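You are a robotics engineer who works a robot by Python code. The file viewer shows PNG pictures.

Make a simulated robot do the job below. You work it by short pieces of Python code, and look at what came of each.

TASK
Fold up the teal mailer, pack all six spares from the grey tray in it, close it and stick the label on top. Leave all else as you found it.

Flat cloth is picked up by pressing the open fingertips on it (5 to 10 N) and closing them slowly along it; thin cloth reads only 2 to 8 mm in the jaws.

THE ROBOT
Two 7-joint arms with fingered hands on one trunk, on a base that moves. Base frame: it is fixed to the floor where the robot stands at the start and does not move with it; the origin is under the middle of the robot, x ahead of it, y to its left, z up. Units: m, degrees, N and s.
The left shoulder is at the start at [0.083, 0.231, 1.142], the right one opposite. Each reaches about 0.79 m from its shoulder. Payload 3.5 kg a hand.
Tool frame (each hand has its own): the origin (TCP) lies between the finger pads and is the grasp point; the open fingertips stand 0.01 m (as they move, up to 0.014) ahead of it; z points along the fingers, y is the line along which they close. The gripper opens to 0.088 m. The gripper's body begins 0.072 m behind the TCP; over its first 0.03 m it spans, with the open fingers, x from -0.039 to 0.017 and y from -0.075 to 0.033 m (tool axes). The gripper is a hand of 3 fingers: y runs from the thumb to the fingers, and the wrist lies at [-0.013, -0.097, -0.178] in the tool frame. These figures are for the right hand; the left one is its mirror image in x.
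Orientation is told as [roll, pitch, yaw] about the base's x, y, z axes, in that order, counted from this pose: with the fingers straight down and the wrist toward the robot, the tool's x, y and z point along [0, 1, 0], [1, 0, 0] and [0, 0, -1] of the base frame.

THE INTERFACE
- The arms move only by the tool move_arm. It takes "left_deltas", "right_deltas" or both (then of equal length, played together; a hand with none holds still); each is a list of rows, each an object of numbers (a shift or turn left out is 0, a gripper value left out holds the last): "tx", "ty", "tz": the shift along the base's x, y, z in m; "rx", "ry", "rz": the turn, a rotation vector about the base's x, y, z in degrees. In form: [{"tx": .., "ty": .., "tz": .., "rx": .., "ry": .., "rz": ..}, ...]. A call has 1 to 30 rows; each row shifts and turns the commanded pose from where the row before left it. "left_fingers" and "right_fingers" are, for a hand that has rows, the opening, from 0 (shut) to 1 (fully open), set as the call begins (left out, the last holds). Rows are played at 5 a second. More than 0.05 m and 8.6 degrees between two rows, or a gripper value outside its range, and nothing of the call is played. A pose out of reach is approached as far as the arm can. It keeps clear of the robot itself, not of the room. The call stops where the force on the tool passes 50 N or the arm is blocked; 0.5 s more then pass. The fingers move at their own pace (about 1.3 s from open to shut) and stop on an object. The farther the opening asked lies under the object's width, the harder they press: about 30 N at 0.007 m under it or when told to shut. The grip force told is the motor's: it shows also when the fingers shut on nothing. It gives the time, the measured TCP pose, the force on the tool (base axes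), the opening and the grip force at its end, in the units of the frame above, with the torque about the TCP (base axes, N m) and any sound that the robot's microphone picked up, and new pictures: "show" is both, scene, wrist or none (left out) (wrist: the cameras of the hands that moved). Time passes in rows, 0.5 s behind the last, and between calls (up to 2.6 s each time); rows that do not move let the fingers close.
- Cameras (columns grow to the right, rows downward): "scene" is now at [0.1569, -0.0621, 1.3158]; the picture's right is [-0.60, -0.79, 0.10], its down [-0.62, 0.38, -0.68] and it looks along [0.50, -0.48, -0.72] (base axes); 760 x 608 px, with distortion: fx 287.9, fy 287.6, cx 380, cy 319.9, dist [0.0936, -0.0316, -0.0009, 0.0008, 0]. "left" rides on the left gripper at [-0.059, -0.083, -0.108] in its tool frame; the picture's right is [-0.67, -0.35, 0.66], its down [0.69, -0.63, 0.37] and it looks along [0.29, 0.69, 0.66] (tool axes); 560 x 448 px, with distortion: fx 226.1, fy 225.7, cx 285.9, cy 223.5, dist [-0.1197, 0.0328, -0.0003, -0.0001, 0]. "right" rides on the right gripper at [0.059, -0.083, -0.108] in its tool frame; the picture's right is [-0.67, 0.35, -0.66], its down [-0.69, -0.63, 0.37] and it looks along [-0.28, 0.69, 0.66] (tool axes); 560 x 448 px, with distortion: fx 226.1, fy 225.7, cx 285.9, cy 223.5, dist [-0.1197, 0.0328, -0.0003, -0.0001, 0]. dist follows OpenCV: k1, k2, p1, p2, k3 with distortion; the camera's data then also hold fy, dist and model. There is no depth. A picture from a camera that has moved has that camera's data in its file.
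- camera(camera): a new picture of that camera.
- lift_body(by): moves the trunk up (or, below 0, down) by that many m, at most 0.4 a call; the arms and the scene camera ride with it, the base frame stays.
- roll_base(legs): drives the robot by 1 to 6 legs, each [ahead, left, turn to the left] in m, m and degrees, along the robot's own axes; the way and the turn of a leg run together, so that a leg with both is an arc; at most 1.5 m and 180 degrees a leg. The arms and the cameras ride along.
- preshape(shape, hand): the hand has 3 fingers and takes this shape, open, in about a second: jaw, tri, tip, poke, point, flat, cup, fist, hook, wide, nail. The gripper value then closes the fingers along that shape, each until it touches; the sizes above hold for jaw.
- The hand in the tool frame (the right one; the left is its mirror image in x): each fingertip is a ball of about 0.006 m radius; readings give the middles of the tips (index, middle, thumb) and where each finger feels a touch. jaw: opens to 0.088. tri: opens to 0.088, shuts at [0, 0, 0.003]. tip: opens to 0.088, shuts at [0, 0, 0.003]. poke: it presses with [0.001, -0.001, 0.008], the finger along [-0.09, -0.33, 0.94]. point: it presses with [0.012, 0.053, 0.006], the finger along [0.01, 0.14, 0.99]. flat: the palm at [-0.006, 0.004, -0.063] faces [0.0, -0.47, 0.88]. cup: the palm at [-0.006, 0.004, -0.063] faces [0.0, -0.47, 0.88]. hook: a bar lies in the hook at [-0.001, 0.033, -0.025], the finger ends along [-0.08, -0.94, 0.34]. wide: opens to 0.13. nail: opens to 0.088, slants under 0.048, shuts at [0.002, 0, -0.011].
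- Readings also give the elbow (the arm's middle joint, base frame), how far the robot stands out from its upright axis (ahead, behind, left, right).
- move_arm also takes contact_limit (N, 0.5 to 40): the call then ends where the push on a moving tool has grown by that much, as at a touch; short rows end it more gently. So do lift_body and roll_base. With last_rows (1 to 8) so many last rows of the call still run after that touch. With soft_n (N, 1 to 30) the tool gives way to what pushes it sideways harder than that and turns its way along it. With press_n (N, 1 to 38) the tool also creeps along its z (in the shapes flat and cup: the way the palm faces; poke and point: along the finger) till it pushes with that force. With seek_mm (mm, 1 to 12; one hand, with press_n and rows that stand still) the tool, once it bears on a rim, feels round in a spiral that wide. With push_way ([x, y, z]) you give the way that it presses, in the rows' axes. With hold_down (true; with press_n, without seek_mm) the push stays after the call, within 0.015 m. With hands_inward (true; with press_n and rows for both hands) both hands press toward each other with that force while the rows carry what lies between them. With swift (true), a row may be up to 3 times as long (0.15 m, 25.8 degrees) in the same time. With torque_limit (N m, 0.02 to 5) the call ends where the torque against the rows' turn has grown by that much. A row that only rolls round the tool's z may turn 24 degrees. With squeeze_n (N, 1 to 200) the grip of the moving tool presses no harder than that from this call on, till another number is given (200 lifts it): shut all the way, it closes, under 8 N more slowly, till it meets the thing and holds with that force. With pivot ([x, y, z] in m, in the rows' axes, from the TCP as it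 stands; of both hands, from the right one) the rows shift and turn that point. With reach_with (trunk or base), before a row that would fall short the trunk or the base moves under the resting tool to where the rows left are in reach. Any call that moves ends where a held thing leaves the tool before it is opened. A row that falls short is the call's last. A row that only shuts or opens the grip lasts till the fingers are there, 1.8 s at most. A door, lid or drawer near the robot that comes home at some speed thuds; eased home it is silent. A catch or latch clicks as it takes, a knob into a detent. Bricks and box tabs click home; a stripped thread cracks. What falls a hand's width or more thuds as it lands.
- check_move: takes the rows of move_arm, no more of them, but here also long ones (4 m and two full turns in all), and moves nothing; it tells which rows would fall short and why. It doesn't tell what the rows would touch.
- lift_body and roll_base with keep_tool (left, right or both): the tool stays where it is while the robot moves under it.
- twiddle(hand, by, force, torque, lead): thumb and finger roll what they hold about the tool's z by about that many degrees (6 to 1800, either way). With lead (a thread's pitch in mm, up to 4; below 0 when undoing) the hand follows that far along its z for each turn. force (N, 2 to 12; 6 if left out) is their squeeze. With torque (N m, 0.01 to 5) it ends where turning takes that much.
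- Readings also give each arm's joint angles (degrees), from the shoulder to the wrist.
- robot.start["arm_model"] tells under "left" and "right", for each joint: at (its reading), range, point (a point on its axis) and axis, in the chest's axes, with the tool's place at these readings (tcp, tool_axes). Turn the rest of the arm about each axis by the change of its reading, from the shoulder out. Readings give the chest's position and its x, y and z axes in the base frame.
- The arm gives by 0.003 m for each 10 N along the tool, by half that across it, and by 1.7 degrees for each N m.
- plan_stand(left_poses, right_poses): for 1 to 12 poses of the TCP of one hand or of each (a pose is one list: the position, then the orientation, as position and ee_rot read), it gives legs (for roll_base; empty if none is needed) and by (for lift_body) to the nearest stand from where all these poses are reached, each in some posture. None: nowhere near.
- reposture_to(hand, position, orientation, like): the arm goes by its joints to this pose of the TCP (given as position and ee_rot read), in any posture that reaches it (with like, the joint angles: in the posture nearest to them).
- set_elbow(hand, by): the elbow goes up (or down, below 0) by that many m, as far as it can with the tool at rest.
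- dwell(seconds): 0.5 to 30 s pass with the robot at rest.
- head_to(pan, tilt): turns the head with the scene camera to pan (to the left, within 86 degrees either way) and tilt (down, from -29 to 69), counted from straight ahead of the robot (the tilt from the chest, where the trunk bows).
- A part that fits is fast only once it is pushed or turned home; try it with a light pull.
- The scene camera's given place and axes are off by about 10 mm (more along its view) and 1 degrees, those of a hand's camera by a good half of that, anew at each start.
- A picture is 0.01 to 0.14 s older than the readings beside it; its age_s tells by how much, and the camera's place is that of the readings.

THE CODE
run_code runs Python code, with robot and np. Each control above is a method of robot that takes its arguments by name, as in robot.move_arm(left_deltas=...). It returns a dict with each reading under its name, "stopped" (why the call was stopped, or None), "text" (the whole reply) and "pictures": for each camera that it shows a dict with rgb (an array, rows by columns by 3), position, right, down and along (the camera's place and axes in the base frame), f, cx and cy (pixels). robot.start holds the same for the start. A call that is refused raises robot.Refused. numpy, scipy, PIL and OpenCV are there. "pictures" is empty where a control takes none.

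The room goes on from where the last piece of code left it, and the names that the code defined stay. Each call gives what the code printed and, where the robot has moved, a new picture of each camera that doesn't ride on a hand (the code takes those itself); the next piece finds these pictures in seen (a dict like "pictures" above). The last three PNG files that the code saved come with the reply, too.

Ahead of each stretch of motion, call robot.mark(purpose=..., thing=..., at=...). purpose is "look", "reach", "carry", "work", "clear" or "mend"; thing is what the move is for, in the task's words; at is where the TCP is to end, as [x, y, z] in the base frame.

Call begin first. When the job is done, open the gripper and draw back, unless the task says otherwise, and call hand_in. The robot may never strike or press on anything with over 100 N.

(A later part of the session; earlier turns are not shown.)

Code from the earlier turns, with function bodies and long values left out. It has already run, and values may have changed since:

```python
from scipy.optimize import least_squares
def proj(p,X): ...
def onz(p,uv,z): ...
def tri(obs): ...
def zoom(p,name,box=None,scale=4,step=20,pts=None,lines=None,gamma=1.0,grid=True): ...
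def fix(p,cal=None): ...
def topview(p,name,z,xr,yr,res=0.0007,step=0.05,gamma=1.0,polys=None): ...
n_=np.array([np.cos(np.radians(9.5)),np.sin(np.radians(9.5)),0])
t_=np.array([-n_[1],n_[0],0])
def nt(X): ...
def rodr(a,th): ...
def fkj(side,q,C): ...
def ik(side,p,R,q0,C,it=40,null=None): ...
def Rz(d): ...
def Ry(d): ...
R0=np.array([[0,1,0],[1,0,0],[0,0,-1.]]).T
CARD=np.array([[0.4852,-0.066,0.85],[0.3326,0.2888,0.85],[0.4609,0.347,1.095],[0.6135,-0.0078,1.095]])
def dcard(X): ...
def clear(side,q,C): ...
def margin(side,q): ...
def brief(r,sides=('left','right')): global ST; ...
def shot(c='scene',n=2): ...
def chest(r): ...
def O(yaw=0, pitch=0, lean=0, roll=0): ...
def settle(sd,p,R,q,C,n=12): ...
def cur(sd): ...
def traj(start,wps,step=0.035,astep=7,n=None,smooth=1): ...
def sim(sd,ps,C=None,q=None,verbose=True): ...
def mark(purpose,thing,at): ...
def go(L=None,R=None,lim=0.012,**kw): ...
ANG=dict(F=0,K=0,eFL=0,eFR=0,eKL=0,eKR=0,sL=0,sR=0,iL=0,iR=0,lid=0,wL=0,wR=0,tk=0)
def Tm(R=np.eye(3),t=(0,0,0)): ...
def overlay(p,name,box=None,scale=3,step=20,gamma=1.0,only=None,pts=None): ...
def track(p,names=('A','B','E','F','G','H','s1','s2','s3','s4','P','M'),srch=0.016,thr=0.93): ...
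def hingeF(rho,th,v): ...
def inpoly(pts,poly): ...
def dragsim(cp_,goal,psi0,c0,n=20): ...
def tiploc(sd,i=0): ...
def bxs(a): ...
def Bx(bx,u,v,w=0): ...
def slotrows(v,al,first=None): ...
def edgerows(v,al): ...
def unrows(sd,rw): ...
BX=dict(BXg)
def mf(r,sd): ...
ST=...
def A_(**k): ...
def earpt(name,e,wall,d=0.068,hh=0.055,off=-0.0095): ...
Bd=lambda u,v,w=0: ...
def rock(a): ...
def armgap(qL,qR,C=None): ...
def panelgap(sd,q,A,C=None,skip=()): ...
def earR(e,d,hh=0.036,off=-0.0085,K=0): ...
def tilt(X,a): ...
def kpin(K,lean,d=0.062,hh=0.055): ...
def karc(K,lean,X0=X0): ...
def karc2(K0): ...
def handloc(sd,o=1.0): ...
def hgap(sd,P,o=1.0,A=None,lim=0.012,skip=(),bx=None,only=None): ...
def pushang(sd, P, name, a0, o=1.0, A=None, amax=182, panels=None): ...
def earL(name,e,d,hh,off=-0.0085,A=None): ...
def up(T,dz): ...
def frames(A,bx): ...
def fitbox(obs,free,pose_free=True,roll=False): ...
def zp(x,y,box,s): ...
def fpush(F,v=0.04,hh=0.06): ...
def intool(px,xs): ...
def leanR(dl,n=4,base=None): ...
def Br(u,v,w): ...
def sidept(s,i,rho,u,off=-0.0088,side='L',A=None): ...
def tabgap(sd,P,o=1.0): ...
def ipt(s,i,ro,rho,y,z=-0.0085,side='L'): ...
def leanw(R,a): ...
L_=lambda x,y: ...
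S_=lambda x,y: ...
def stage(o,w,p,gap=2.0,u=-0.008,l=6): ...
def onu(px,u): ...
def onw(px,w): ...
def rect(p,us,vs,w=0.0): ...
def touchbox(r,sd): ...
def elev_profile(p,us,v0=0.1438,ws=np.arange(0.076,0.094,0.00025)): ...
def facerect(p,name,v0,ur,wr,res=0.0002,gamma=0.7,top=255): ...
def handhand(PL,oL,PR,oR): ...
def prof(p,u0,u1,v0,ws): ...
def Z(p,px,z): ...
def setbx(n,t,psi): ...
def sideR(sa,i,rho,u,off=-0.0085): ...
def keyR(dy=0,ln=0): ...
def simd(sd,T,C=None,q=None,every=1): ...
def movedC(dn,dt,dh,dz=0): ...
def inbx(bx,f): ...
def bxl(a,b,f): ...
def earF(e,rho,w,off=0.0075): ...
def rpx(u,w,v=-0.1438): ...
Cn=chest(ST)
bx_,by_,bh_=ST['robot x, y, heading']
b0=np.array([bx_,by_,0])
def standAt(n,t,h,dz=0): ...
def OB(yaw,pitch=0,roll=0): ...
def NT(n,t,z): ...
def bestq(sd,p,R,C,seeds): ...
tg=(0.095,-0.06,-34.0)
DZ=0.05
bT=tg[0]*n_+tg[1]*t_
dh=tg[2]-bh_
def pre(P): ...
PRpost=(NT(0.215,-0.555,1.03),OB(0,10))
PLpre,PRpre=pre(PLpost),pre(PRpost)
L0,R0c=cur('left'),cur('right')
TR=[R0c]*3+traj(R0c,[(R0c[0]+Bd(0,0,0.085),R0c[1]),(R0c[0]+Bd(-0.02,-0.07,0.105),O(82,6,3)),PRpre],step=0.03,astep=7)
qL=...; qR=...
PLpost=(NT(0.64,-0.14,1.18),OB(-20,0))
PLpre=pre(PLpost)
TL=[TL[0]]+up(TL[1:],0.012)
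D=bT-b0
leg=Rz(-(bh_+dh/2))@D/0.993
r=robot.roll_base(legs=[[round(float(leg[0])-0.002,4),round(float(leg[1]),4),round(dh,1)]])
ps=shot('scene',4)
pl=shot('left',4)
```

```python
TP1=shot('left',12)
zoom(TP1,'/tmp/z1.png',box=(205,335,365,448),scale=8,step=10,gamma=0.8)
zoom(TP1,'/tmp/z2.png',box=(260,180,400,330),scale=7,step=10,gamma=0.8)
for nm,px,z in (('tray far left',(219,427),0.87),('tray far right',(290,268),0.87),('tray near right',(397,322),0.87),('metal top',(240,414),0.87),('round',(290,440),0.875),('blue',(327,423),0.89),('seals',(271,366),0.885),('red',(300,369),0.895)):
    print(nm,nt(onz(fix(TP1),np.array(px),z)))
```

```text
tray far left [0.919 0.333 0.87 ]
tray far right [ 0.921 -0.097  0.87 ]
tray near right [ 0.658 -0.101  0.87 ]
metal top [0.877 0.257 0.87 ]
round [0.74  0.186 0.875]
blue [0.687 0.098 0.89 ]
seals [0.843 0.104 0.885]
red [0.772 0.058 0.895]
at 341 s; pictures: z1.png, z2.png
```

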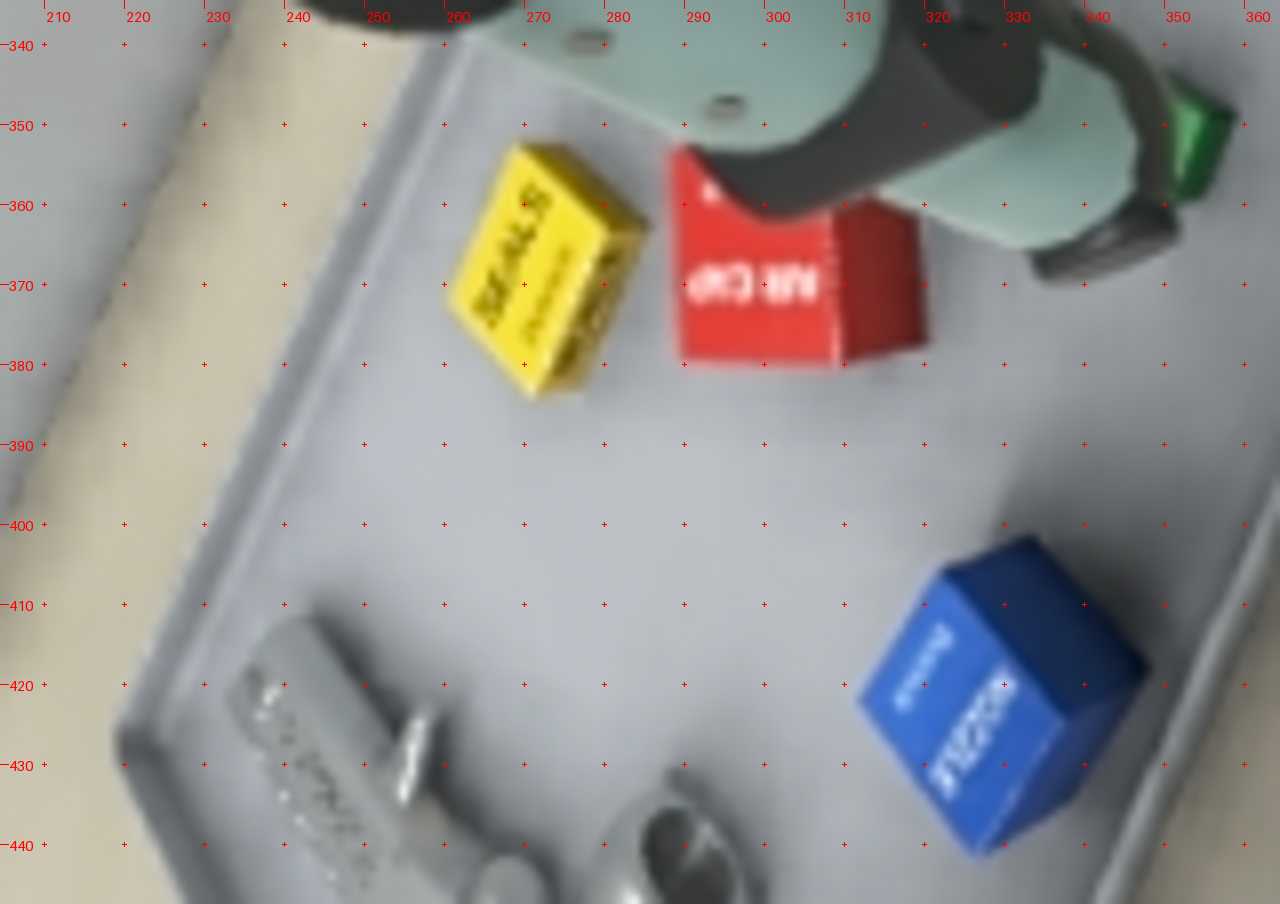

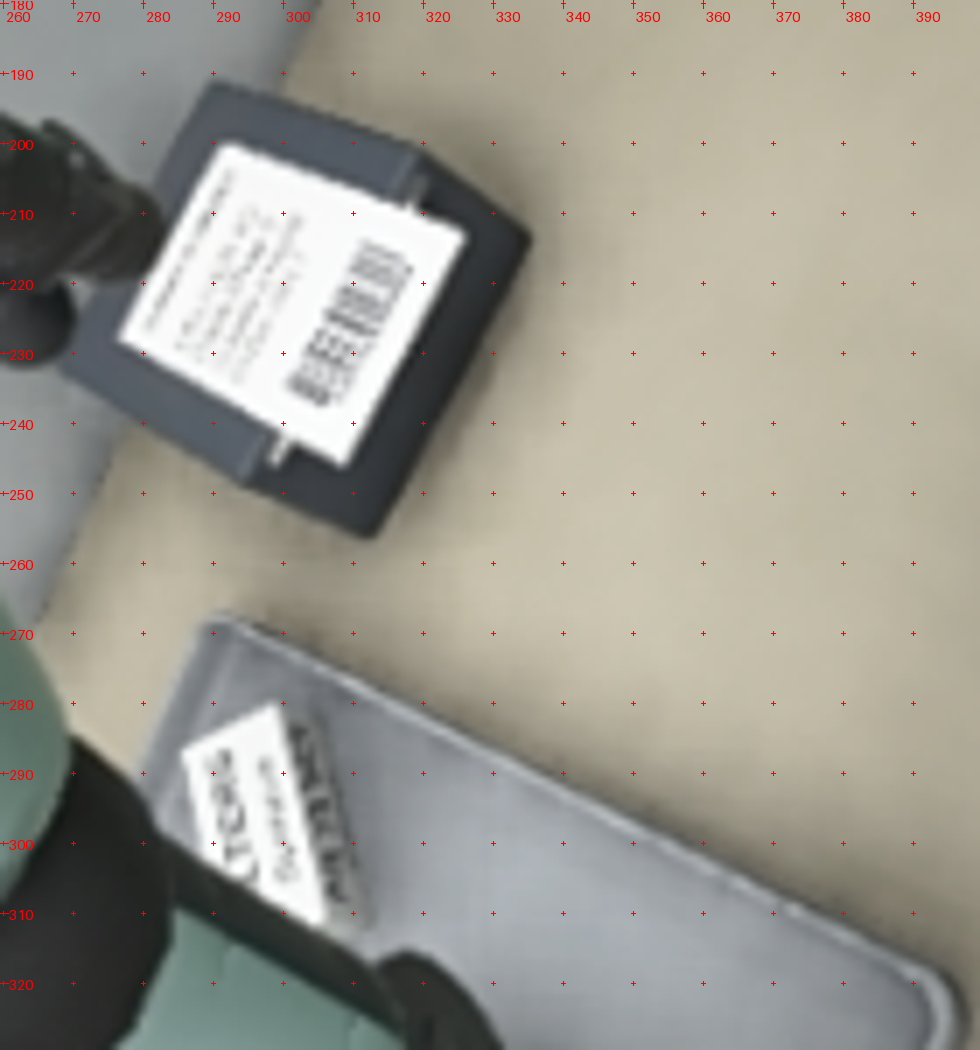

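```python
def fingercard(P,o=1.0,sd='left'):
    S,N=handloc(sd,o); X=P[0]+S[:,:3]@P[1].T; d=dcard(X)-S[:,3]; return round(float(d.min()),3),N[d.argmin()]
P1=(NT(0.745,0.235,1.11),OB(10,-5))
T=traj(cur('left'),[(NT(0.715,0.03,1.165),OB(-5,-3)),P1],step=0.04,astep=7)
print([fingercard(P) for P in T])
mark('reach','spares: the metal part',NT(0.80,0.26,0.88))
r=go(L=T+[T[-1]])
TP2=shot('left',12); zoom(TP2,'/tmp/z1.png',scale=2.4,step=40)
```

```text
[(0.075, 'thumb0'), (0.08, 'thumb0'), (0.09, 'thumb0'), (0.103, 'thumb0'), (0.114, 'thumb0'), (0.123, 'thumb0'), (0.132, 'thumb0'), (0.142, 'thumb0'), (0.153, 'thumb0'), (0.163, 'cam')]
sim left 11 rows err 0.000 margin 19 {'wall': 0.729, 'card': 0.125, 'table': 0.303, 'back': 0.25} [ 38. 128. -76. 102. 105. -32.  49.] [0.37 0.38 1.45]
t 344.3 stopped: None
  left [0.6934, 0.3552, 1.1093] [0.3, 4.9, 9.8] F [0.7, 0.3, 0.0] T [0.0, 0.02, 0.0] gap 0.0822 0.1 jaw
    q [69.0, 127.3, -98.8, 102.2, 98.3, -42.1, 51.9] elb [0.354, 0.3955, 1.4119] {'wall': 0.889, 'card': 0.16, 'table': 0.302, 'back': 0.253}
  >> left joints allow a turn about the tool's z of: [60.0, -90.0]
    box left [-0.4404  0.5523  0.2573] miss mm [-2.6  0.5 -0.7]
at 344 s; pictures: scene, z1.png
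```

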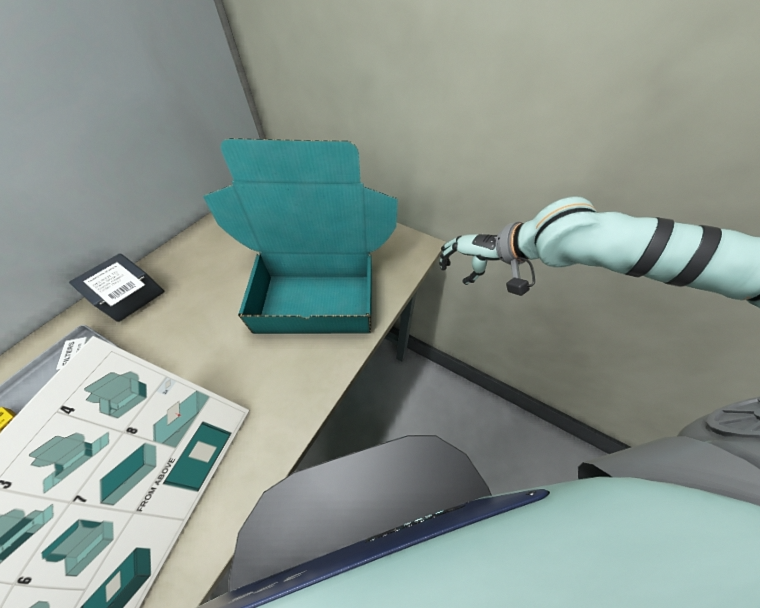

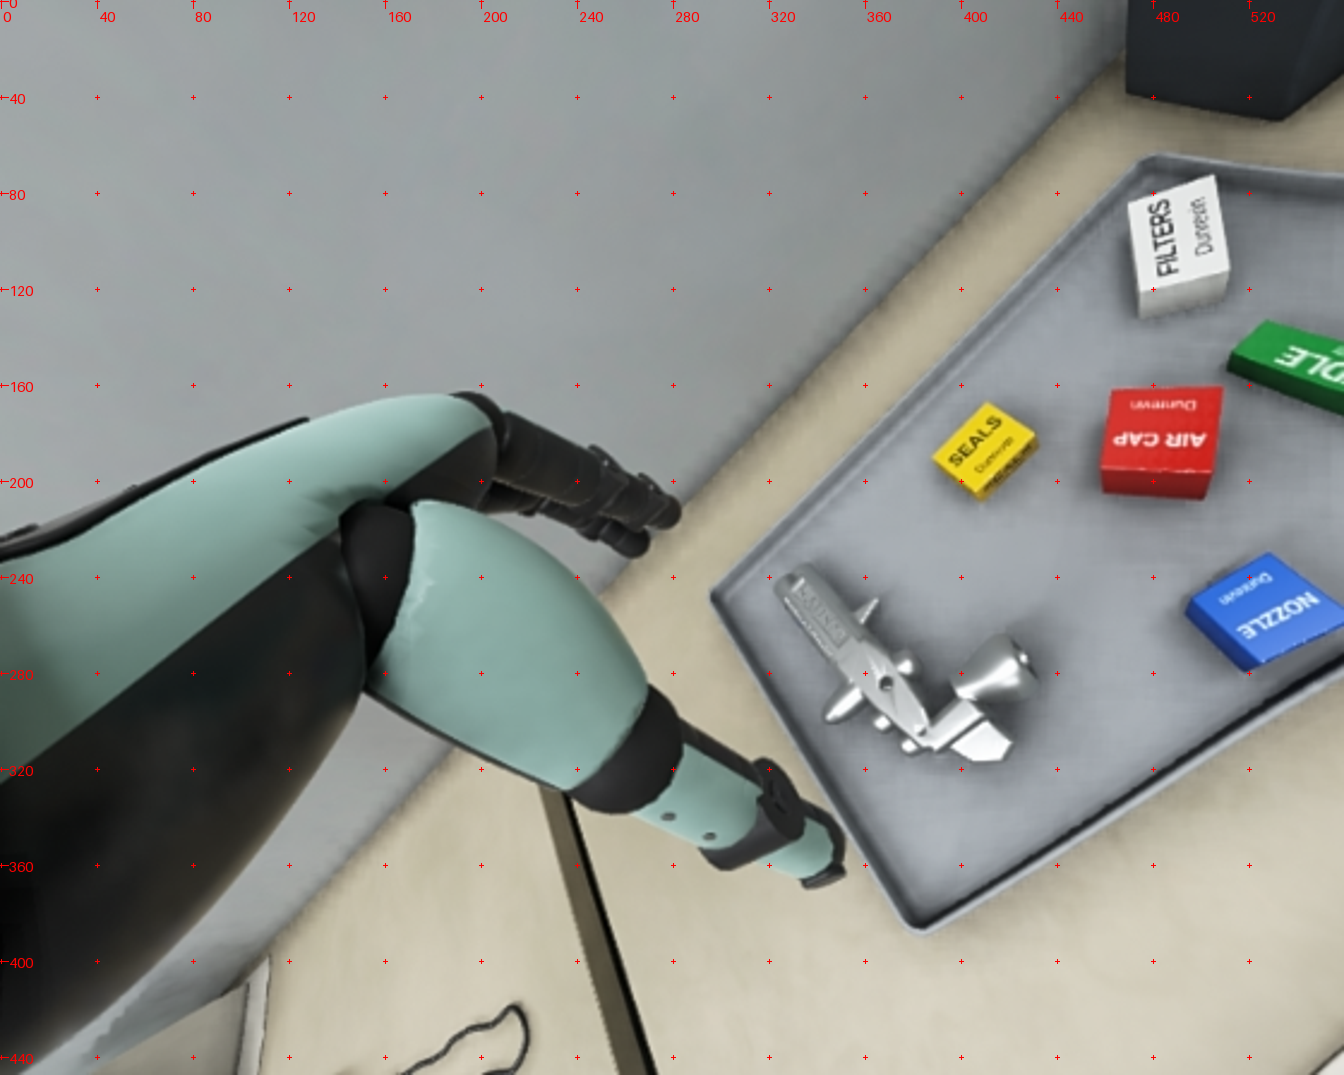

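```python
zoom(TP2,'/tmp/z1.png',box=(305,220,445,335),scale=9,step=10,gamma=0.9)
zoom(TP2,'/tmp/z2.png',box=(380,60,560,290),scale=5.5,step=10,gamma=0.9)
```

```text
at 344 s; pictures: z1.png, z2.png
```

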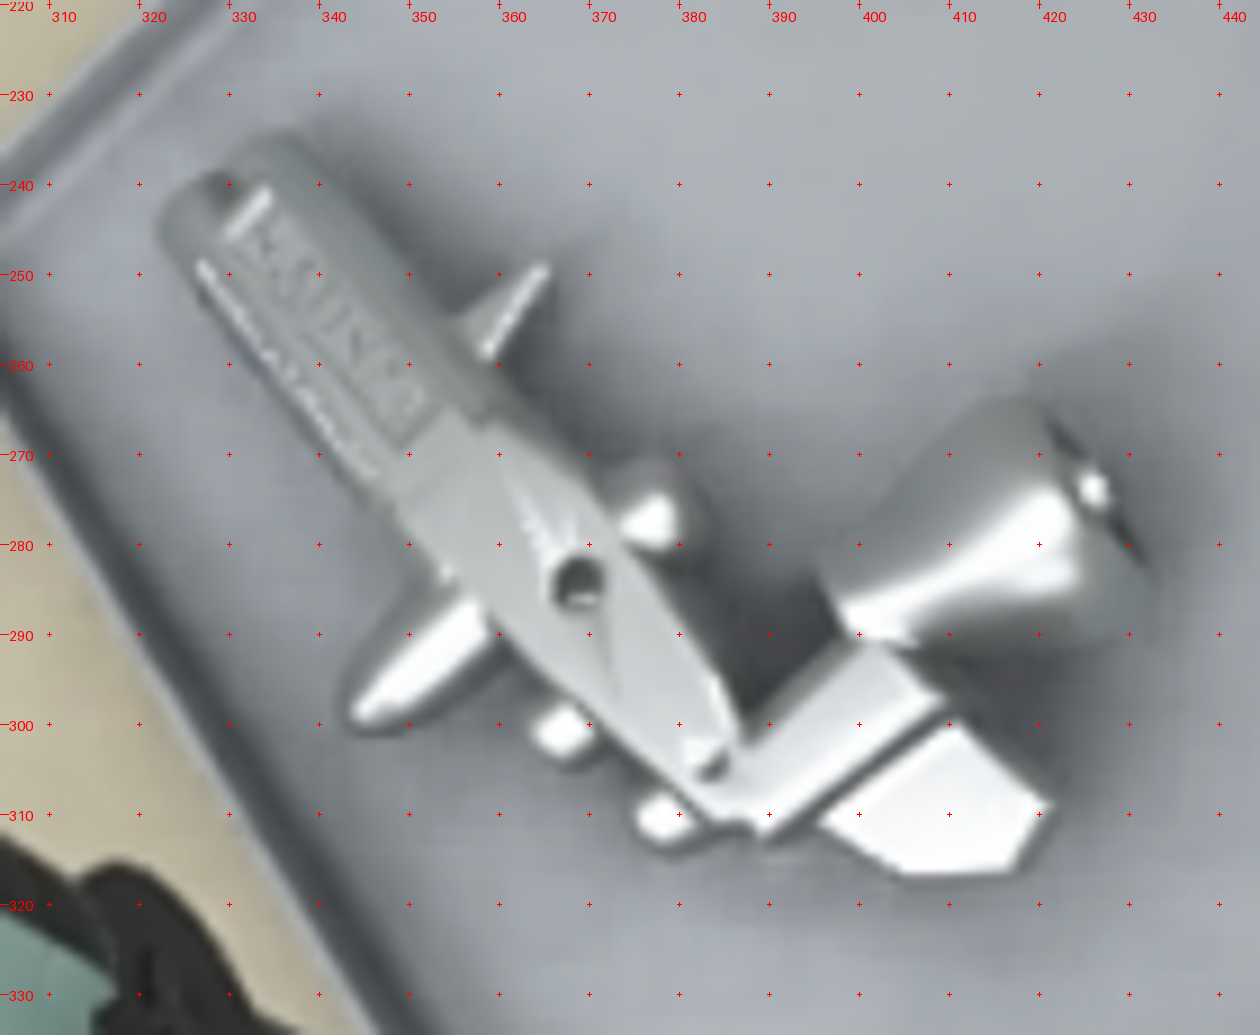

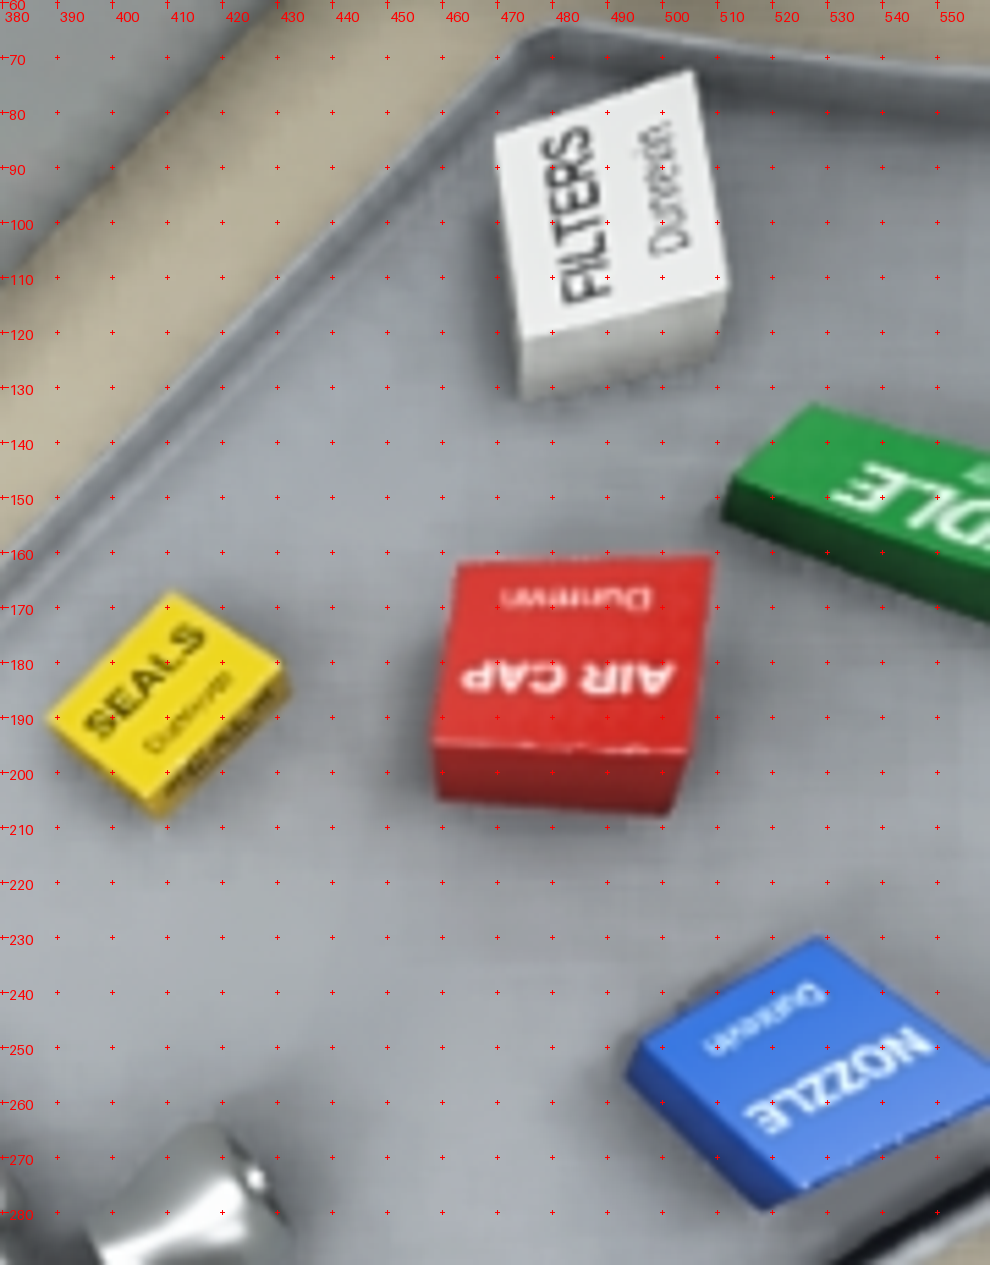

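```python
F1,F2=fix(TP1),fix(TP2)
def cub(x,k):
    sx,sy,top=k; return np.array([x[0],x[1],0])+Rz(x[2])@np.array([sx*x[3]/2,sy*x[4]/2,0])+[0,0,x[5] if top else x[6]]
def fitcub(x0,obs,z0=None):
    def f(x):
        r=[proj(p,cub(x,k)[None])[0]-np.array(px) for p,k,px in obs]
        return np.r_[np.concatenate(r),(x[6]-0.853)*(1000 if z0 else 50)]
    o=least_squares(f,x0,x_scale=[.01,.01,10,.01,.01,.01,.01]); return o.x,np.linalg.norm(o.fun[:-1].reshape(-1,2),axis=1).round(1)
CUB={}
# local x = away from robot (roughly), y = left
CUB['seals'],res=fitcub([0.815,0.245,10,0.04,0.05,0.875,0.853],[(F1,(1,-1,1),(268.5,352.5)),(F1,(-1,-1,1),(280,363)),(F1,(-1,1,1),(271,384.3)),(F1,(1,1,1),(260.3,371.5)),(F1,(-1,-1,0),(285.5,362.5)),(F1,(-1,1,0),(277,383)),(F2,(1,-1,1),(410.5,167)),(F2,(-1,-1,1),(431,180)),(F2,(-1,1,1),(406.5,205.5)),(F2,(1,1,1),(387.7,190)),(F2,(-1,1,0),(408.3,208.7)),(F2,(-1,-1,0),(432.3,185))]); print('seals',CUB['seals'].round(4),res)
CUB['aircap'],res=fitcub([0.755,0.18,40,0.05,0.05,0.89,0.853],[(F1,(-1,1,1),(309.3,380)),(F1,(1,1,1),(289.3,379)),(F1,(-1,1,0),(320.7,377.5)),(F2,(1,-1,1),(462.8,162)),(F2,(-1,-1,1),(509.5,160.8)),(F2,(-1,1,1),(504.5,196.5)),(F2,(1,1,1),(458,194.5)),(F2,(1,1,0),(459,205)),(F2,(-1,1,0),(501,207.7))]); print('aircap',CUB['aircap'].round(4),res)
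CUB['nozzle'],res=fitcub([0.665,0.21,10,0.04,0.05,0.89,0.853],[(F1,(1,-1,1),(322.3,405.5)),(F1,(-1,-1,1),(337.8,423.8)),(F1,(-1,1,1),(326.8,441.5)),(F1,(1,1,1),(311.7,422)),(F1,(-1,-1,0),(348,418)),(F1,(1,-1,0),(333.5,401.3)),(F2,(1,-1,1),(528,230)),(F2,(-1,1,1),(524.5,276)),(F2,(1,1,1),(495.5,249.5)),(F2,(-1,1,0),(518.5,279.8)),(F2,(1,1,0),(493.5,255))]); print('nozzle',CUB['nozzle'].round(4),res)
CUB['filters'],res=fitcub([0.86,0.095,55,0.04,0.07,0.88,0.853],[(F1,(-1,-1,1),(298.6,280)),(F1,(-1,1,1),(306,311.5)),(F1,(1,-1,1),(285.5,286.5)),(F2,(-1,-1,1),(505.5,72.2)),(F2,(-1,1,1),(512.3,111.7)),(F2,(1,1,1),(474,121)),(F2,(1,-1,1),(469.5,84)),(F2,(1,1,0),(474.3,132.5)),(F2,(-1,1,0),(510,123))]); print('filters',CUB['filters'].round(4),res)
for nm,px,z in (('needle far right',(527.3,133),0.873),('needle far left',(512.5,146.5),0.873),('far left bottom',(510.5,154),0.853),('left edge top',(560,164.5),0.873),('left edge bottom',(560,173),0.853),('right edge',(560,141.5),0.873)): print(nm,onz(F2,np.array(px),z).round(4))
for px,z in (((358.7,349.3),0.853),((353.8,359.3),0.853),((355,348),0.873)): print(onz(F1,np.array(px),z).round(4))
for nm,a,b in (('spur tip',(257.5,423),(365,249)),('handle end',(236,416),(327,239)),('cup face',(290,441),(426,274))):
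    X,res=tri([(F1,np.array(a)),(F2,np.array(b))]); print(nm,X.round(4),res)
for nm,a,b in (('tray FL',(219,427),(296,247.5)),('tray FR',(290,268),(477,64.5))):
    X,res=tri([(F1,np.array(a)),(F2,np.array(b))]); print(nm,X.round(4),nt(X),res)
topview(TP2,'/tmp/z1.png',0.868,(0.64,0.88),(0.26,0.50),res=0.00022,step=0.02)
print(F2['position'])
```

```text
seals [ 0.8216  0.2558 11.7256  0.0403  0.0497  0.8731  0.8561] [0.5 0.1 0.3 0.6 0.2 0.4 0.2 0.4 0.8 0.2 0.3 0.5]
aircap [ 0.7599  0.1858 45.719   0.0476  0.047   0.8917  0.8547] [0.2 0.3 0.3 0.2 0.2 0.2 0.1 0.1 0.3]
nozzle [0.6646 0.212  3.3575 0.0352 0.0353 0.8925 0.8569] [0.3 0.1 0.2 0.3 0.  0.7 0.3 0.2 0.7 0.4 0.5]
filters [ 0.8574  0.0972 56.05    0.04    0.0699  0.8823  0.8585] [0.4 0.9 0.5 0.3 0.4 0.5 0.4 0.9 0.8]
needle far right [0.7857 0.1074 0.873 ]
needle far left [0.7811 0.1287 0.873 ]
far left bottom [0.7819 0.1277 0.853 ]
left edge top [0.7324 0.1194 0.873 ]
left edge bottom [0.7292 0.1165 0.853 ]
right edge [0.7554 0.1001 0.873 ]
[0.6981 0.0923 0.853 ]
[0.6955 0.1123 0.853 ]
[0.6983 0.0885 0.873 ]
spur tip [0.7753 0.3651 0.8673] [0.1, 0.2]
handle end [0.8299 0.4158 0.8666] [0.2, 0.3]
cup face [0.6984 0.3094 0.8719] [0.5, 0.7]
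tray FL [0.851  0.4795 0.87  ] [0.918 0.332 0.87 ] [0.2, 0.3]
tray FR [0.9282 0.057  0.8688] [ 0.925 -0.097  0.869] [0.7, 1.1]
[0.6393 0.2953 1.2139]
at 344 s; pictures: z1.png
```

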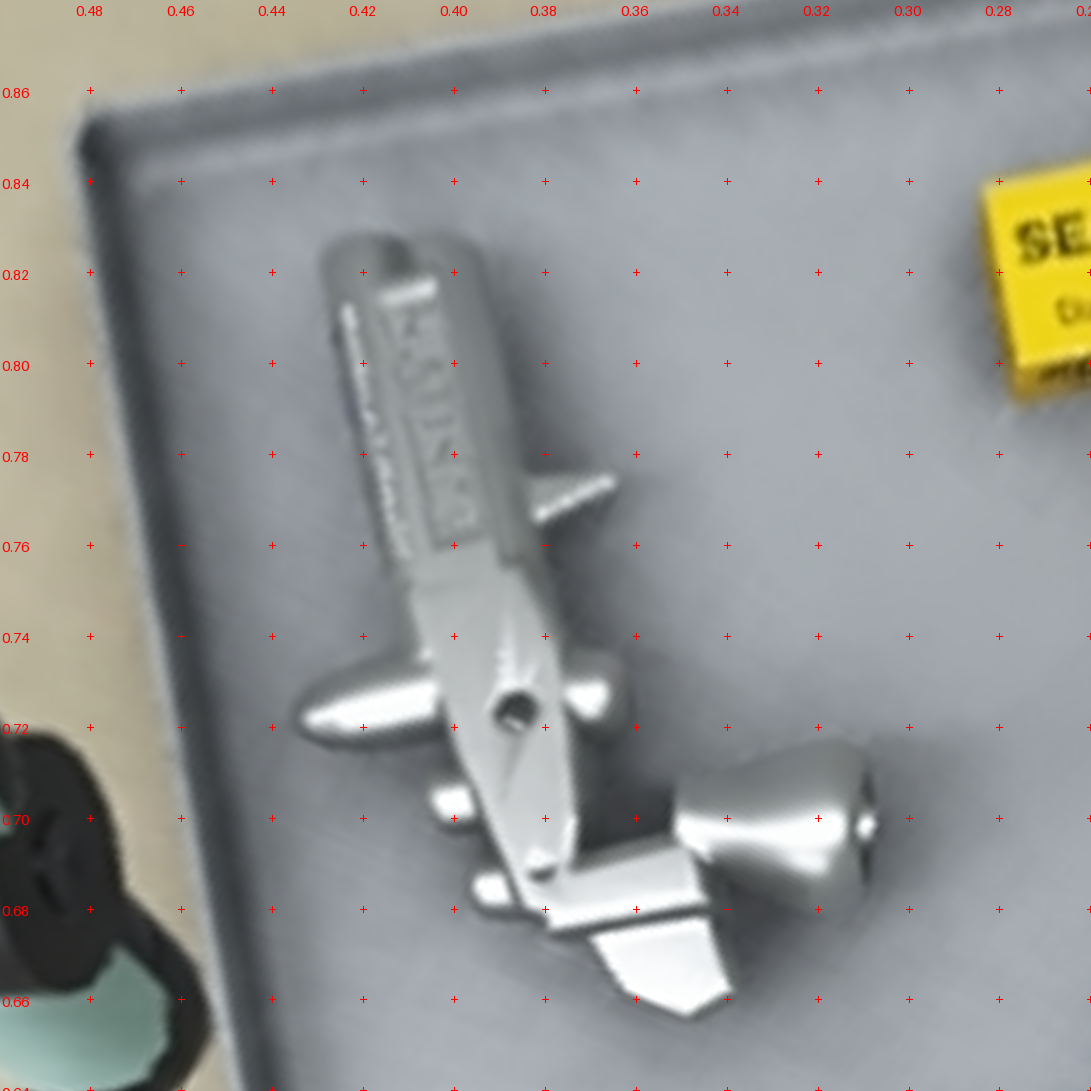

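```python
CUB['needle']=np.array([0.7405,0.110,11.0,0.09,0.022,0.874,0.855])
def OL(yaw,pitch=0,lean=0):  # lean: wrist toward the robot (along -n)
    return rodr(t_,np.radians(-lean))@Rz(yaw)@Ry(-pitch)@R0
def path_eval(T,q0=None,sd='left',n=1):
    C=chest(ST); q=np.array(ST[sd+'_joint angles'] if q0 is None else q0,float); w=9; em=0; mg=999
    for p,R in T:
        q,e=settle(sd,p,R,q,C,n) if n else ik(sd,p,R,q,C); em=max(em,e); mg=min(mg,margin(sd,q)); w=min(w,clear(sd,q,C)['card'])
    return q,round(em,3),round(mg),round(float(w),3)
G={'gun':([0.749,0.394,0.868],(-77.5,102.5)),'aircap':([*CUB['aircap'][:2],0.875],(-44.3,45.7)),'nozzle':([*CUB['nozzle'][:2],0.875],(3.4,-86.6,93.4)),'seals':([*CUB['seals'][:2],0.866],(11.7,-78.3)),'filters':([*CUB['filters'][:2],0.869],(-34,56)),'needle':([*CUB['needle'][:2],0.866],(-79,101))}
for k,(X,ys) in G.items():
    for y in ys:
        s_=''
        for pit,ln in ((0,0),(-10,0),(0,12),(-10,12),(0,-10)):
            R=OL(y,pit,ln); X_=np.array(X); T=traj(cur('left'),[(X_+[0,0,0.15],R),(X_,R)],step=0.04,astep=8)
            q,e,mg,w=path_eval(T,n=0); s_+=' | p%d l%d e%.3f m%d c%.3f q6 %d q7 %d'%(pit,ln,e,mg,w,q[5],q[6])
        print(k,y,s_)
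```

```text
gun -77.5  | p0 l0 e0.126 m2 c0.006 q6 -100 q7 -88 | p-10 l0 e0.069 m2 c0.031 q6 -80 q7 -84 | p0 l12 e0.114 m2 c0.011 q6 -77 q7 -99 | p-10 l12 e0.066 m2 c0.008 q6 -79 q7 -101 | p0 l-10 e0.142 m2 c0.009 q6 -109 q7 -75
gun 102.5  | p0 l0 e0.000 m20 c0.043 q6 -76 q7 141 | p-10 l0 e0.000 m22 c0.057 q6 -69 q7 131 | p0 l12 e0.000 m5 c0.067 q6 -64 q7 162 | p-10 l12 e0.000 m16 c0.076 q6 -52 q7 152 | p0 l-10 e0.022 m2 c-0.007 q6 -88 q7 123
aircap -44.3  | p0 l0 e0.000 m2 c0.060 q6 -18 q7 -62 | p-10 l0 e0.000 m18 c0.075 q6 -26 q7 -39 | p0 l12 e0.000 m22 c0.057 q6 17 q7 -2 | p-10 l12 e0.000 m23 c0.065 q6 -3 q7 -5 | p0 l-10 e0.000 m2 c0.064 q6 -37 q7 -49
aircap 45.7  | p0 l0 e0.000 m25 c0.038 q6 -68 q7 143 | p-10 l0 e0.000 m25 c0.059 q6 -59 q7 127 | p0 l12 e0.000 m8 c0.013 q6 -74 q7 164 | p-10 l12 e0.000 m21 c0.035 q6 -61 q7 150 | p0 l-10 e0.000 m26 c0.058 q6 -67 q7 125
nozzle 3.4  | p0 l0 e0.000 m21 c-0.008 q6 -43 q7 141 | p-10 l0 e0.000 m22 c0.019 q6 -34 q7 114 | p0 l12 e0.000 m8 c-0.031 q6 -63 q7 163 | p-10 l12 e0.000 m21 c-0.014 q6 -47 q7 144 | p0 l-10 e0.000 m22 c0.019 q6 -32 q7 115
nozzle -86.6  | p0 l0 e0.025 m2 c0.032 q6 -56 q7 -80 | p-10 l0 e0.000 m2 c0.070 q6 -40 q7 -86 | p0 l12 e0.021 m2 c0.036 q6 -33 q7 -98 | p-10 l12 e0.000 m2 c0.051 q6 -18 q7 -102 | p0 l-10 e0.046 m2 c0.019 q6 -76 q7 -69
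nozzle 93.4  | p0 l0 e0.030 m2 c0.044 q6 -62 q7 170 | p-10 l0 e0.011 m2 c0.043 q6 -52 q7 170 | p0 l12 e0.070 m2 c0.049 q6 -58 q7 170 | p-10 l12 e0.050 m2 c0.051 q6 -47 q7 170 | p0 l-10 e0.000 m2 c0.048 q6 -71 q7 165
seals 11.7  | p0 l0 e0.000 m26 c0.066 q6 -20 q7 89 | p-10 l0 e0.000 m27 c0.064 q6 -29 q7 43 | p0 l12 e0.000 m25 c0.045 q6 -30 q7 135 | p-10 l12 e0.000 m26 c0.062 q6 -20 q7 99 | p0 l-10 e0.000 m27 c0.064 q6 -29 q7 44
seals -78.3  | p0 l0 e0.064 m2 c0.006 q6 -88 q7 -83 | p-10 l0 e0.055 m2 c0.033 q6 -71 q7 -76 | p0 l12 e0.033 m2 c0.014 q6 -65 q7 -94 | p-10 l12 e0.015 m2 c0.022 q6 -61 q7 -90 | p0 l-10 e0.093 m2 c0.009 q6 -98 q7 -72
filters -34  | p0 l0 e0.000 m25 c0.019 q6 -32 q7 -31 | p-10 l0 e0.013 m17 c0.019 q6 -45 q7 -23 | p0 l12 e0.000 m24 c0.048 q6 5 q7 36 | p-10 l12 e0.000 m25 c0.034 q6 -22 q7 -7 | p0 l-10 e0.027 m9 c0.025 q6 -43 q7 -27
filters 56  | p0 l0 e0.011 m17 c0.001 q6 -69 q7 118 | p-10 l0 e0.021 m2 c-0.005 q6 -67 q7 99 | p0 l12 e0.000 m23 c-0.003 q6 -69 q7 141 | p-10 l12 e0.000 m25 c0.016 q6 -62 q7 128 | p0 l-10 e0.036 m13 c0.016 q6 -80 q7 115
needle -79  | p0 l0 e0.000 m2 c0.045 q6 -46 q7 -77 | p-10 l0 e0.000 m8 c0.062 q6 -42 q7 -67 | p0 l12 e0.000 m2 c0.045 q6 -24 q7 -93 | p-10 l12 e0.000 m22 c0.056 q6 -22 q7 -60 | p0 l-10 e0.000 m2 c0.022 q6 -69 q7 -66
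needle 101  | p0 l0 e0.010 m2 c0.024 q6 -80 q7 167 | p-10 l0 e0.000 m2 c0.043 q6 -68 q7 164 | p0 l12 e0.049 m2 c0.019 q6 -73 q7 170 | p-10 l12 e0.036 m2 c0.036 q6 -56 q7 170 | p0 l-10 e0.000 m2 c-0.007 q6 -103 q7 157
at 344 s; pictures: none, as the robot has not moved
```

```python
ps=shot('scene',4)
print(proj(F1,CARD).round(1),proj(fix(ps),CARD).round(1))
X,res=tri([(F1,np.array([383.5,341])),(fix(ps),np.array([94,336.5]))]); print('top right',X.round(4),res,CARD[3])
zoom(ps,'/tmp/z1.png',box=(0,300,160,460),scale=6,step=20,lines=[proj(fix(ps),np.array([CARD[3]*(1-a)+CARD[2]*a for a in np.linspace(0,0.5,10)])),proj(fix(ps),np.array([CARD[3]*(1-a)+CARD[0]*a for a in np.linspace(0,1,10)]))])
def swivel(sd,p,R,q,C,N=40,st=4):
    q,e=ik(sd,p,R,q,C,80); out=[(q,e)]
    for sg in (1,-1):
        qq=q.copy(); prev=None
        for k in range(N):
            nv=np.linalg.svd(fkj(sd,qq,C)[3])[2][-1]
            if prev is None: nv=nv*np.sign(nv[2])*sg
            elif nv@prev<0: nv=-nv
            prev=nv; qq,e=ik(sd,p,R,qq+nv*st,C,10)
            if e>0.002 or margin(sd,qq)<4: break
            out.append((qq,e))
    return [x for x,e in out if e<0.002]
C=chest(ST)
for k,y,pit,ln in (('gun',102.5,-8,5),('aircap',-44.3,-5,0),('nozzle',3.4,-15,0),('nozzle',3.4,-22,0),('nozzle',-86.6,-10,5),('seals',11.7,0,0),('filters',-34,0,8),('needle',-79,-8,8)):
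    R=OL(y,pit,ln); X_=np.array(G[k][0]); T=traj(cur('left'),[(X_+[0,0,0.15],R),(X_,R)],step=0.04,astep=8); q,e,mg,w=path_eval(T,n=0)
    S_=swivel('left',X_,R,q,C); rec=sorted([(round(nt(fkj('left',x,C)[2][3])[1],2),round(fkj('left',x,C)[2][3][2],2),round(clear('left',x,C)['card'],3),round(margin('left',x))) for x in S_])
    print(k,y,pit,ln,'hand',fingercard((X_,R),0.6),[tuple(map(float,z)) for z in rec[::max(1,len(rec)//8)]])
```

```text
[[594.  378.2]
 [  nan   nan]
 [  nan   nan]
 [382.7 337.2]] [[249.8 408.6]
 [103.4 675.4]
 [  nan   nan]
 [ 92.8 335.7]]
top right [ 0.6117 -0.007   1.0946] [1.5, 1.1] [ 0.6135 -0.0078  1.095 ]
gun 102.5 -8 5 hand (0.194, 'wrist') [(0.16, 1.25, 0.079, 10.0), (0.18, 1.24, 0.075, 30.0), (0.19, 1.24, 0.074, 32.0), (0.2, 1.23, 0.067, 29.0), (0.21, 1.22, 0.058, 27.0), (0.22, 1.14, -0.019, 31.0), (0.22, 1.21, 0.049, 27.0), (0.23, 1.16, -0.003, 29.0), (0.23, 1.18, 0.019, 27.0), (0.23, 1.2, 0.039, 26.0)]
aircap -44.3 -5 0 hand (0.132, 'cam') [(0.21, 1.09, -0.058, 63.0), (0.22, 1.25, 0.066, 16.0), (0.23, 1.11, -0.053, 63.0), (0.23, 1.24, 0.061, 26.0), (0.24, 1.14, -0.027, 63.0), (0.24, 1.22, 0.05, 39.0), (0.25, 1.15, -0.011, 63.0), (0.25, 1.18, 0.013, 57.0), (0.25, 1.2, 0.034, 48.0)]
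nozzle 3.4 -15 0 hand (0.046, 'wrist') [(0.19, 1.34, 0.036, 4.0), (0.22, 1.32, 0.034, 21.0), (0.24, 1.31, 0.033, 37.0), (0.26, 1.3, 0.031, 47.0), (0.28, 1.26, 0.025, 47.0), (0.29, 1.25, 0.019, 48.0), (0.3, 1.22, 0.007, 48.0), (0.31, 1.16, -0.023, 49.0)]
nozzle 3.4 -22 0 hand (0.068, 'wrist') [(0.19, 1.33, 0.054, 7.0), (0.22, 1.31, 0.052, 31.0), (0.24, 1.3, 0.05, 52.0), (0.25, 1.29, 0.05, 52.0), (0.27, 1.09, -0.053, 54.0), (0.28, 1.11, -0.051, 54.0), (0.28, 1.26, 0.038, 53.0), (0.29, 1.23, 0.026, 53.0), (0.3, 1.18, -0.005, 54.0)]
nozzle -86.6 -10 5 hand (0.1, 'cam') [(0.25, 1.29, 0.064, 2.0)]
seals 11.7 0 0 hand (0.159, 'wrist') [(0.13, 1.27, 0.075, 4.0), (0.15, 1.26, 0.074, 16.0), (0.17, 1.08, -0.052, 55.0), (0.18, 1.25, 0.068, 39.0), (0.2, 1.1, -0.05, 55.0), (0.21, 1.11, -0.046, 55.0), (0.22, 1.13, -0.029, 55.0), (0.22, 1.21, 0.038, 56.0), (0.23, 1.17, 0.003, 55.0)]
filters -34 0 8 hand (0.159, 'wrist') [(0.06, 1.09, -0.056, 42.0), (0.08, 1.09, -0.054, 41.0), (0.11, 1.1, -0.048, 41.0), (0.12, 1.21, 0.038, 19.0), (0.13, 1.12, -0.037, 41.0), (0.13, 1.2, 0.032, 34.0), (0.14, 1.13, -0.026, 41.0), (0.14, 1.16, -0.007, 42.0), (0.14, 1.18, 0.014, 42.0), (0.14, 1.19, 0.026, 42.0)]
needle -79 -8 8 hand (0.12, 'wrist') [(0.16, 1.06, -0.051, 57.0), (0.18, 1.08, -0.056, 64.0), (0.18, 1.26, 0.062, 7.0), (0.19, 1.24, 0.055, 21.0), (0.2, 1.11, -0.049, 66.0), (0.2, 1.23, 0.05, 28.0), (0.21, 1.19, 0.025, 47.0), (0.21, 1.22, 0.041, 38.0), (0.22, 1.16, -0.001, 57.0), (0.22, 1.19, 0.021, 49.0)]
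at 344 s; pictures: z1.png
```

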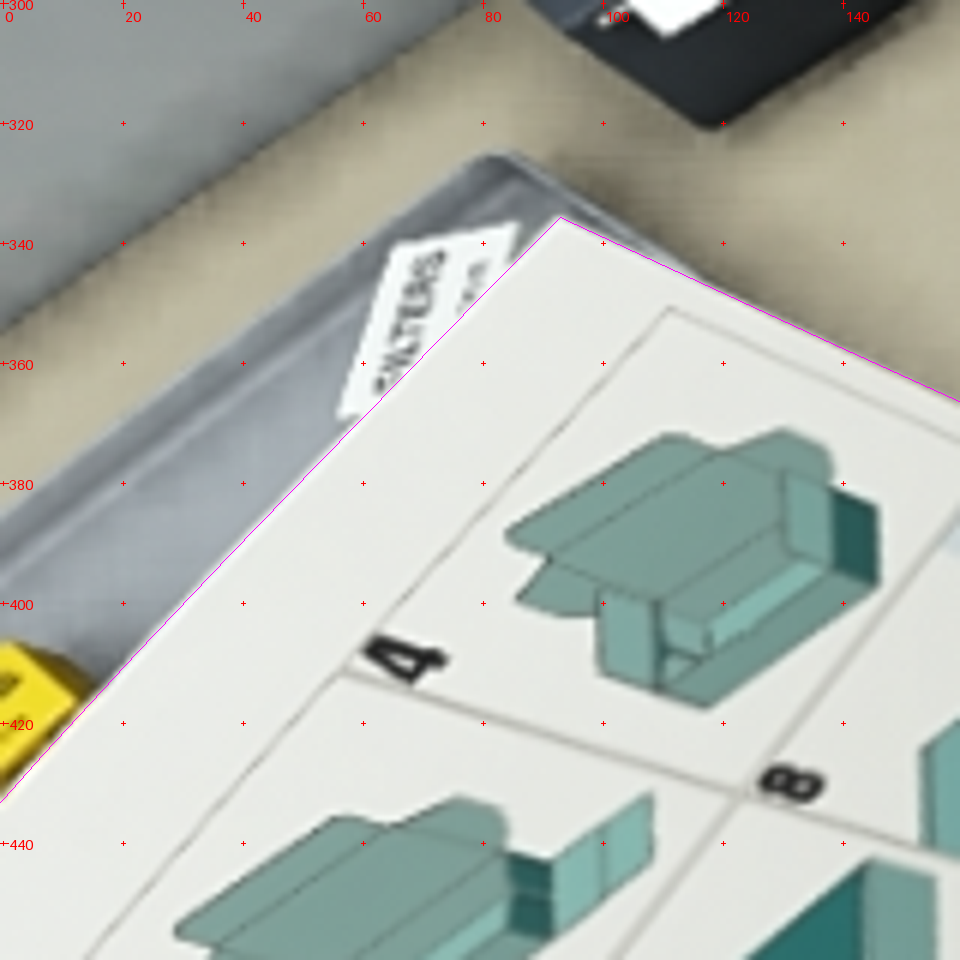

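```python
ga=np.array([np.cos(np.radians(12.5)),np.sin(np.radians(12.5)),0]); gb=np.array([ga[1],-ga[0],0]); G0=np.array([0.749,0.394,0.0])
Rg=OL(102.5,-2,5); Xg=G0+0.003*ga+[0,0,0.8695]
def cardnow(P,sd='left'):
    # clearance at pose P if the elbow keeps its present swivel (least-motion IK), and if it drifts as in the model
    T=traj(cur(sd),[P],step=0.02,astep=5); return path_eval(T,n=0)[1:],path_eval(T,n=1)[1:]
Ph=(Xg+[0,0,0.075],Rg)
T=traj(cur('left'),[Ph],step=0.03,astep=8)
print(path_eval(T,n=0))
mark('reach','spares: spray gun',Xg)
r=go(L=T+[T[-1]],lf=0.66)
print(cardnow((Xg,Rg)))
pl=shot('left',6); pf=fix(pl)
gunpts=np.array([G0+a*ga+b*gb+[0,0,0.867] for a,b in ((0.085,-0.016),(0.078,0.016),(0.018,0.034),(-0.028,0.027),(-0.018,-0.045),(-0.069,0.074),(-0.10,0.024),(0,0.0155),(0,-0.0155))])
zoom(pl,'/tmp/z1.png',box=(200,150,500,448),scale=3.6,step=20,pts=proj(pf,gunpts))
topview(pl,'/tmp/z2.png',0.868,(0.64,0.86),(0.28,0.48),res=0.00022,step=0.02)
```

```text
(array([  56.8417,   83.9261, -104.0524,   58.6392,  109.1472,  -75.7695,  153.4542]), np.float64(0.0), 19, 0.119)
sim left 13 rows err 0.000 margin 15 {'wall': 0.891, 'card': 0.078, 'table': 0.136, 'back': 0.144} [ 26.  80. -48.  58.  92. -96. 157.] [0.48 0.33 1.24]
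t 347.2 stopped: None
  left [0.7535, 0.3937, 0.9457] [-5.2, 2.2, 102.5] F [-0.6, 0.2, -0.5] T [0.0, -0.01, 0.0] gap 0.0604 0.2 jaw
    q [58.4, 84.4, -106.1, 59.3, 109.7, -75.3, 153.7] elb [0.5128, 0.2994, 1.3007] {'wall': 0.89, 'card': 0.123, 'table': 0.14, 'back': 0.144}
  >> left joints allow a turn about the tool's z of: [90.0, -30.0]
    box left [-0.4287  0.6227  0.0937] miss mm [ 1.6 -0.9  1.2]
((np.float64(0.0), 19, 0.064), (np.float64(0.0), 19, 0.054))
at 347 s; pictures: scene, z1.png, z2.png
```

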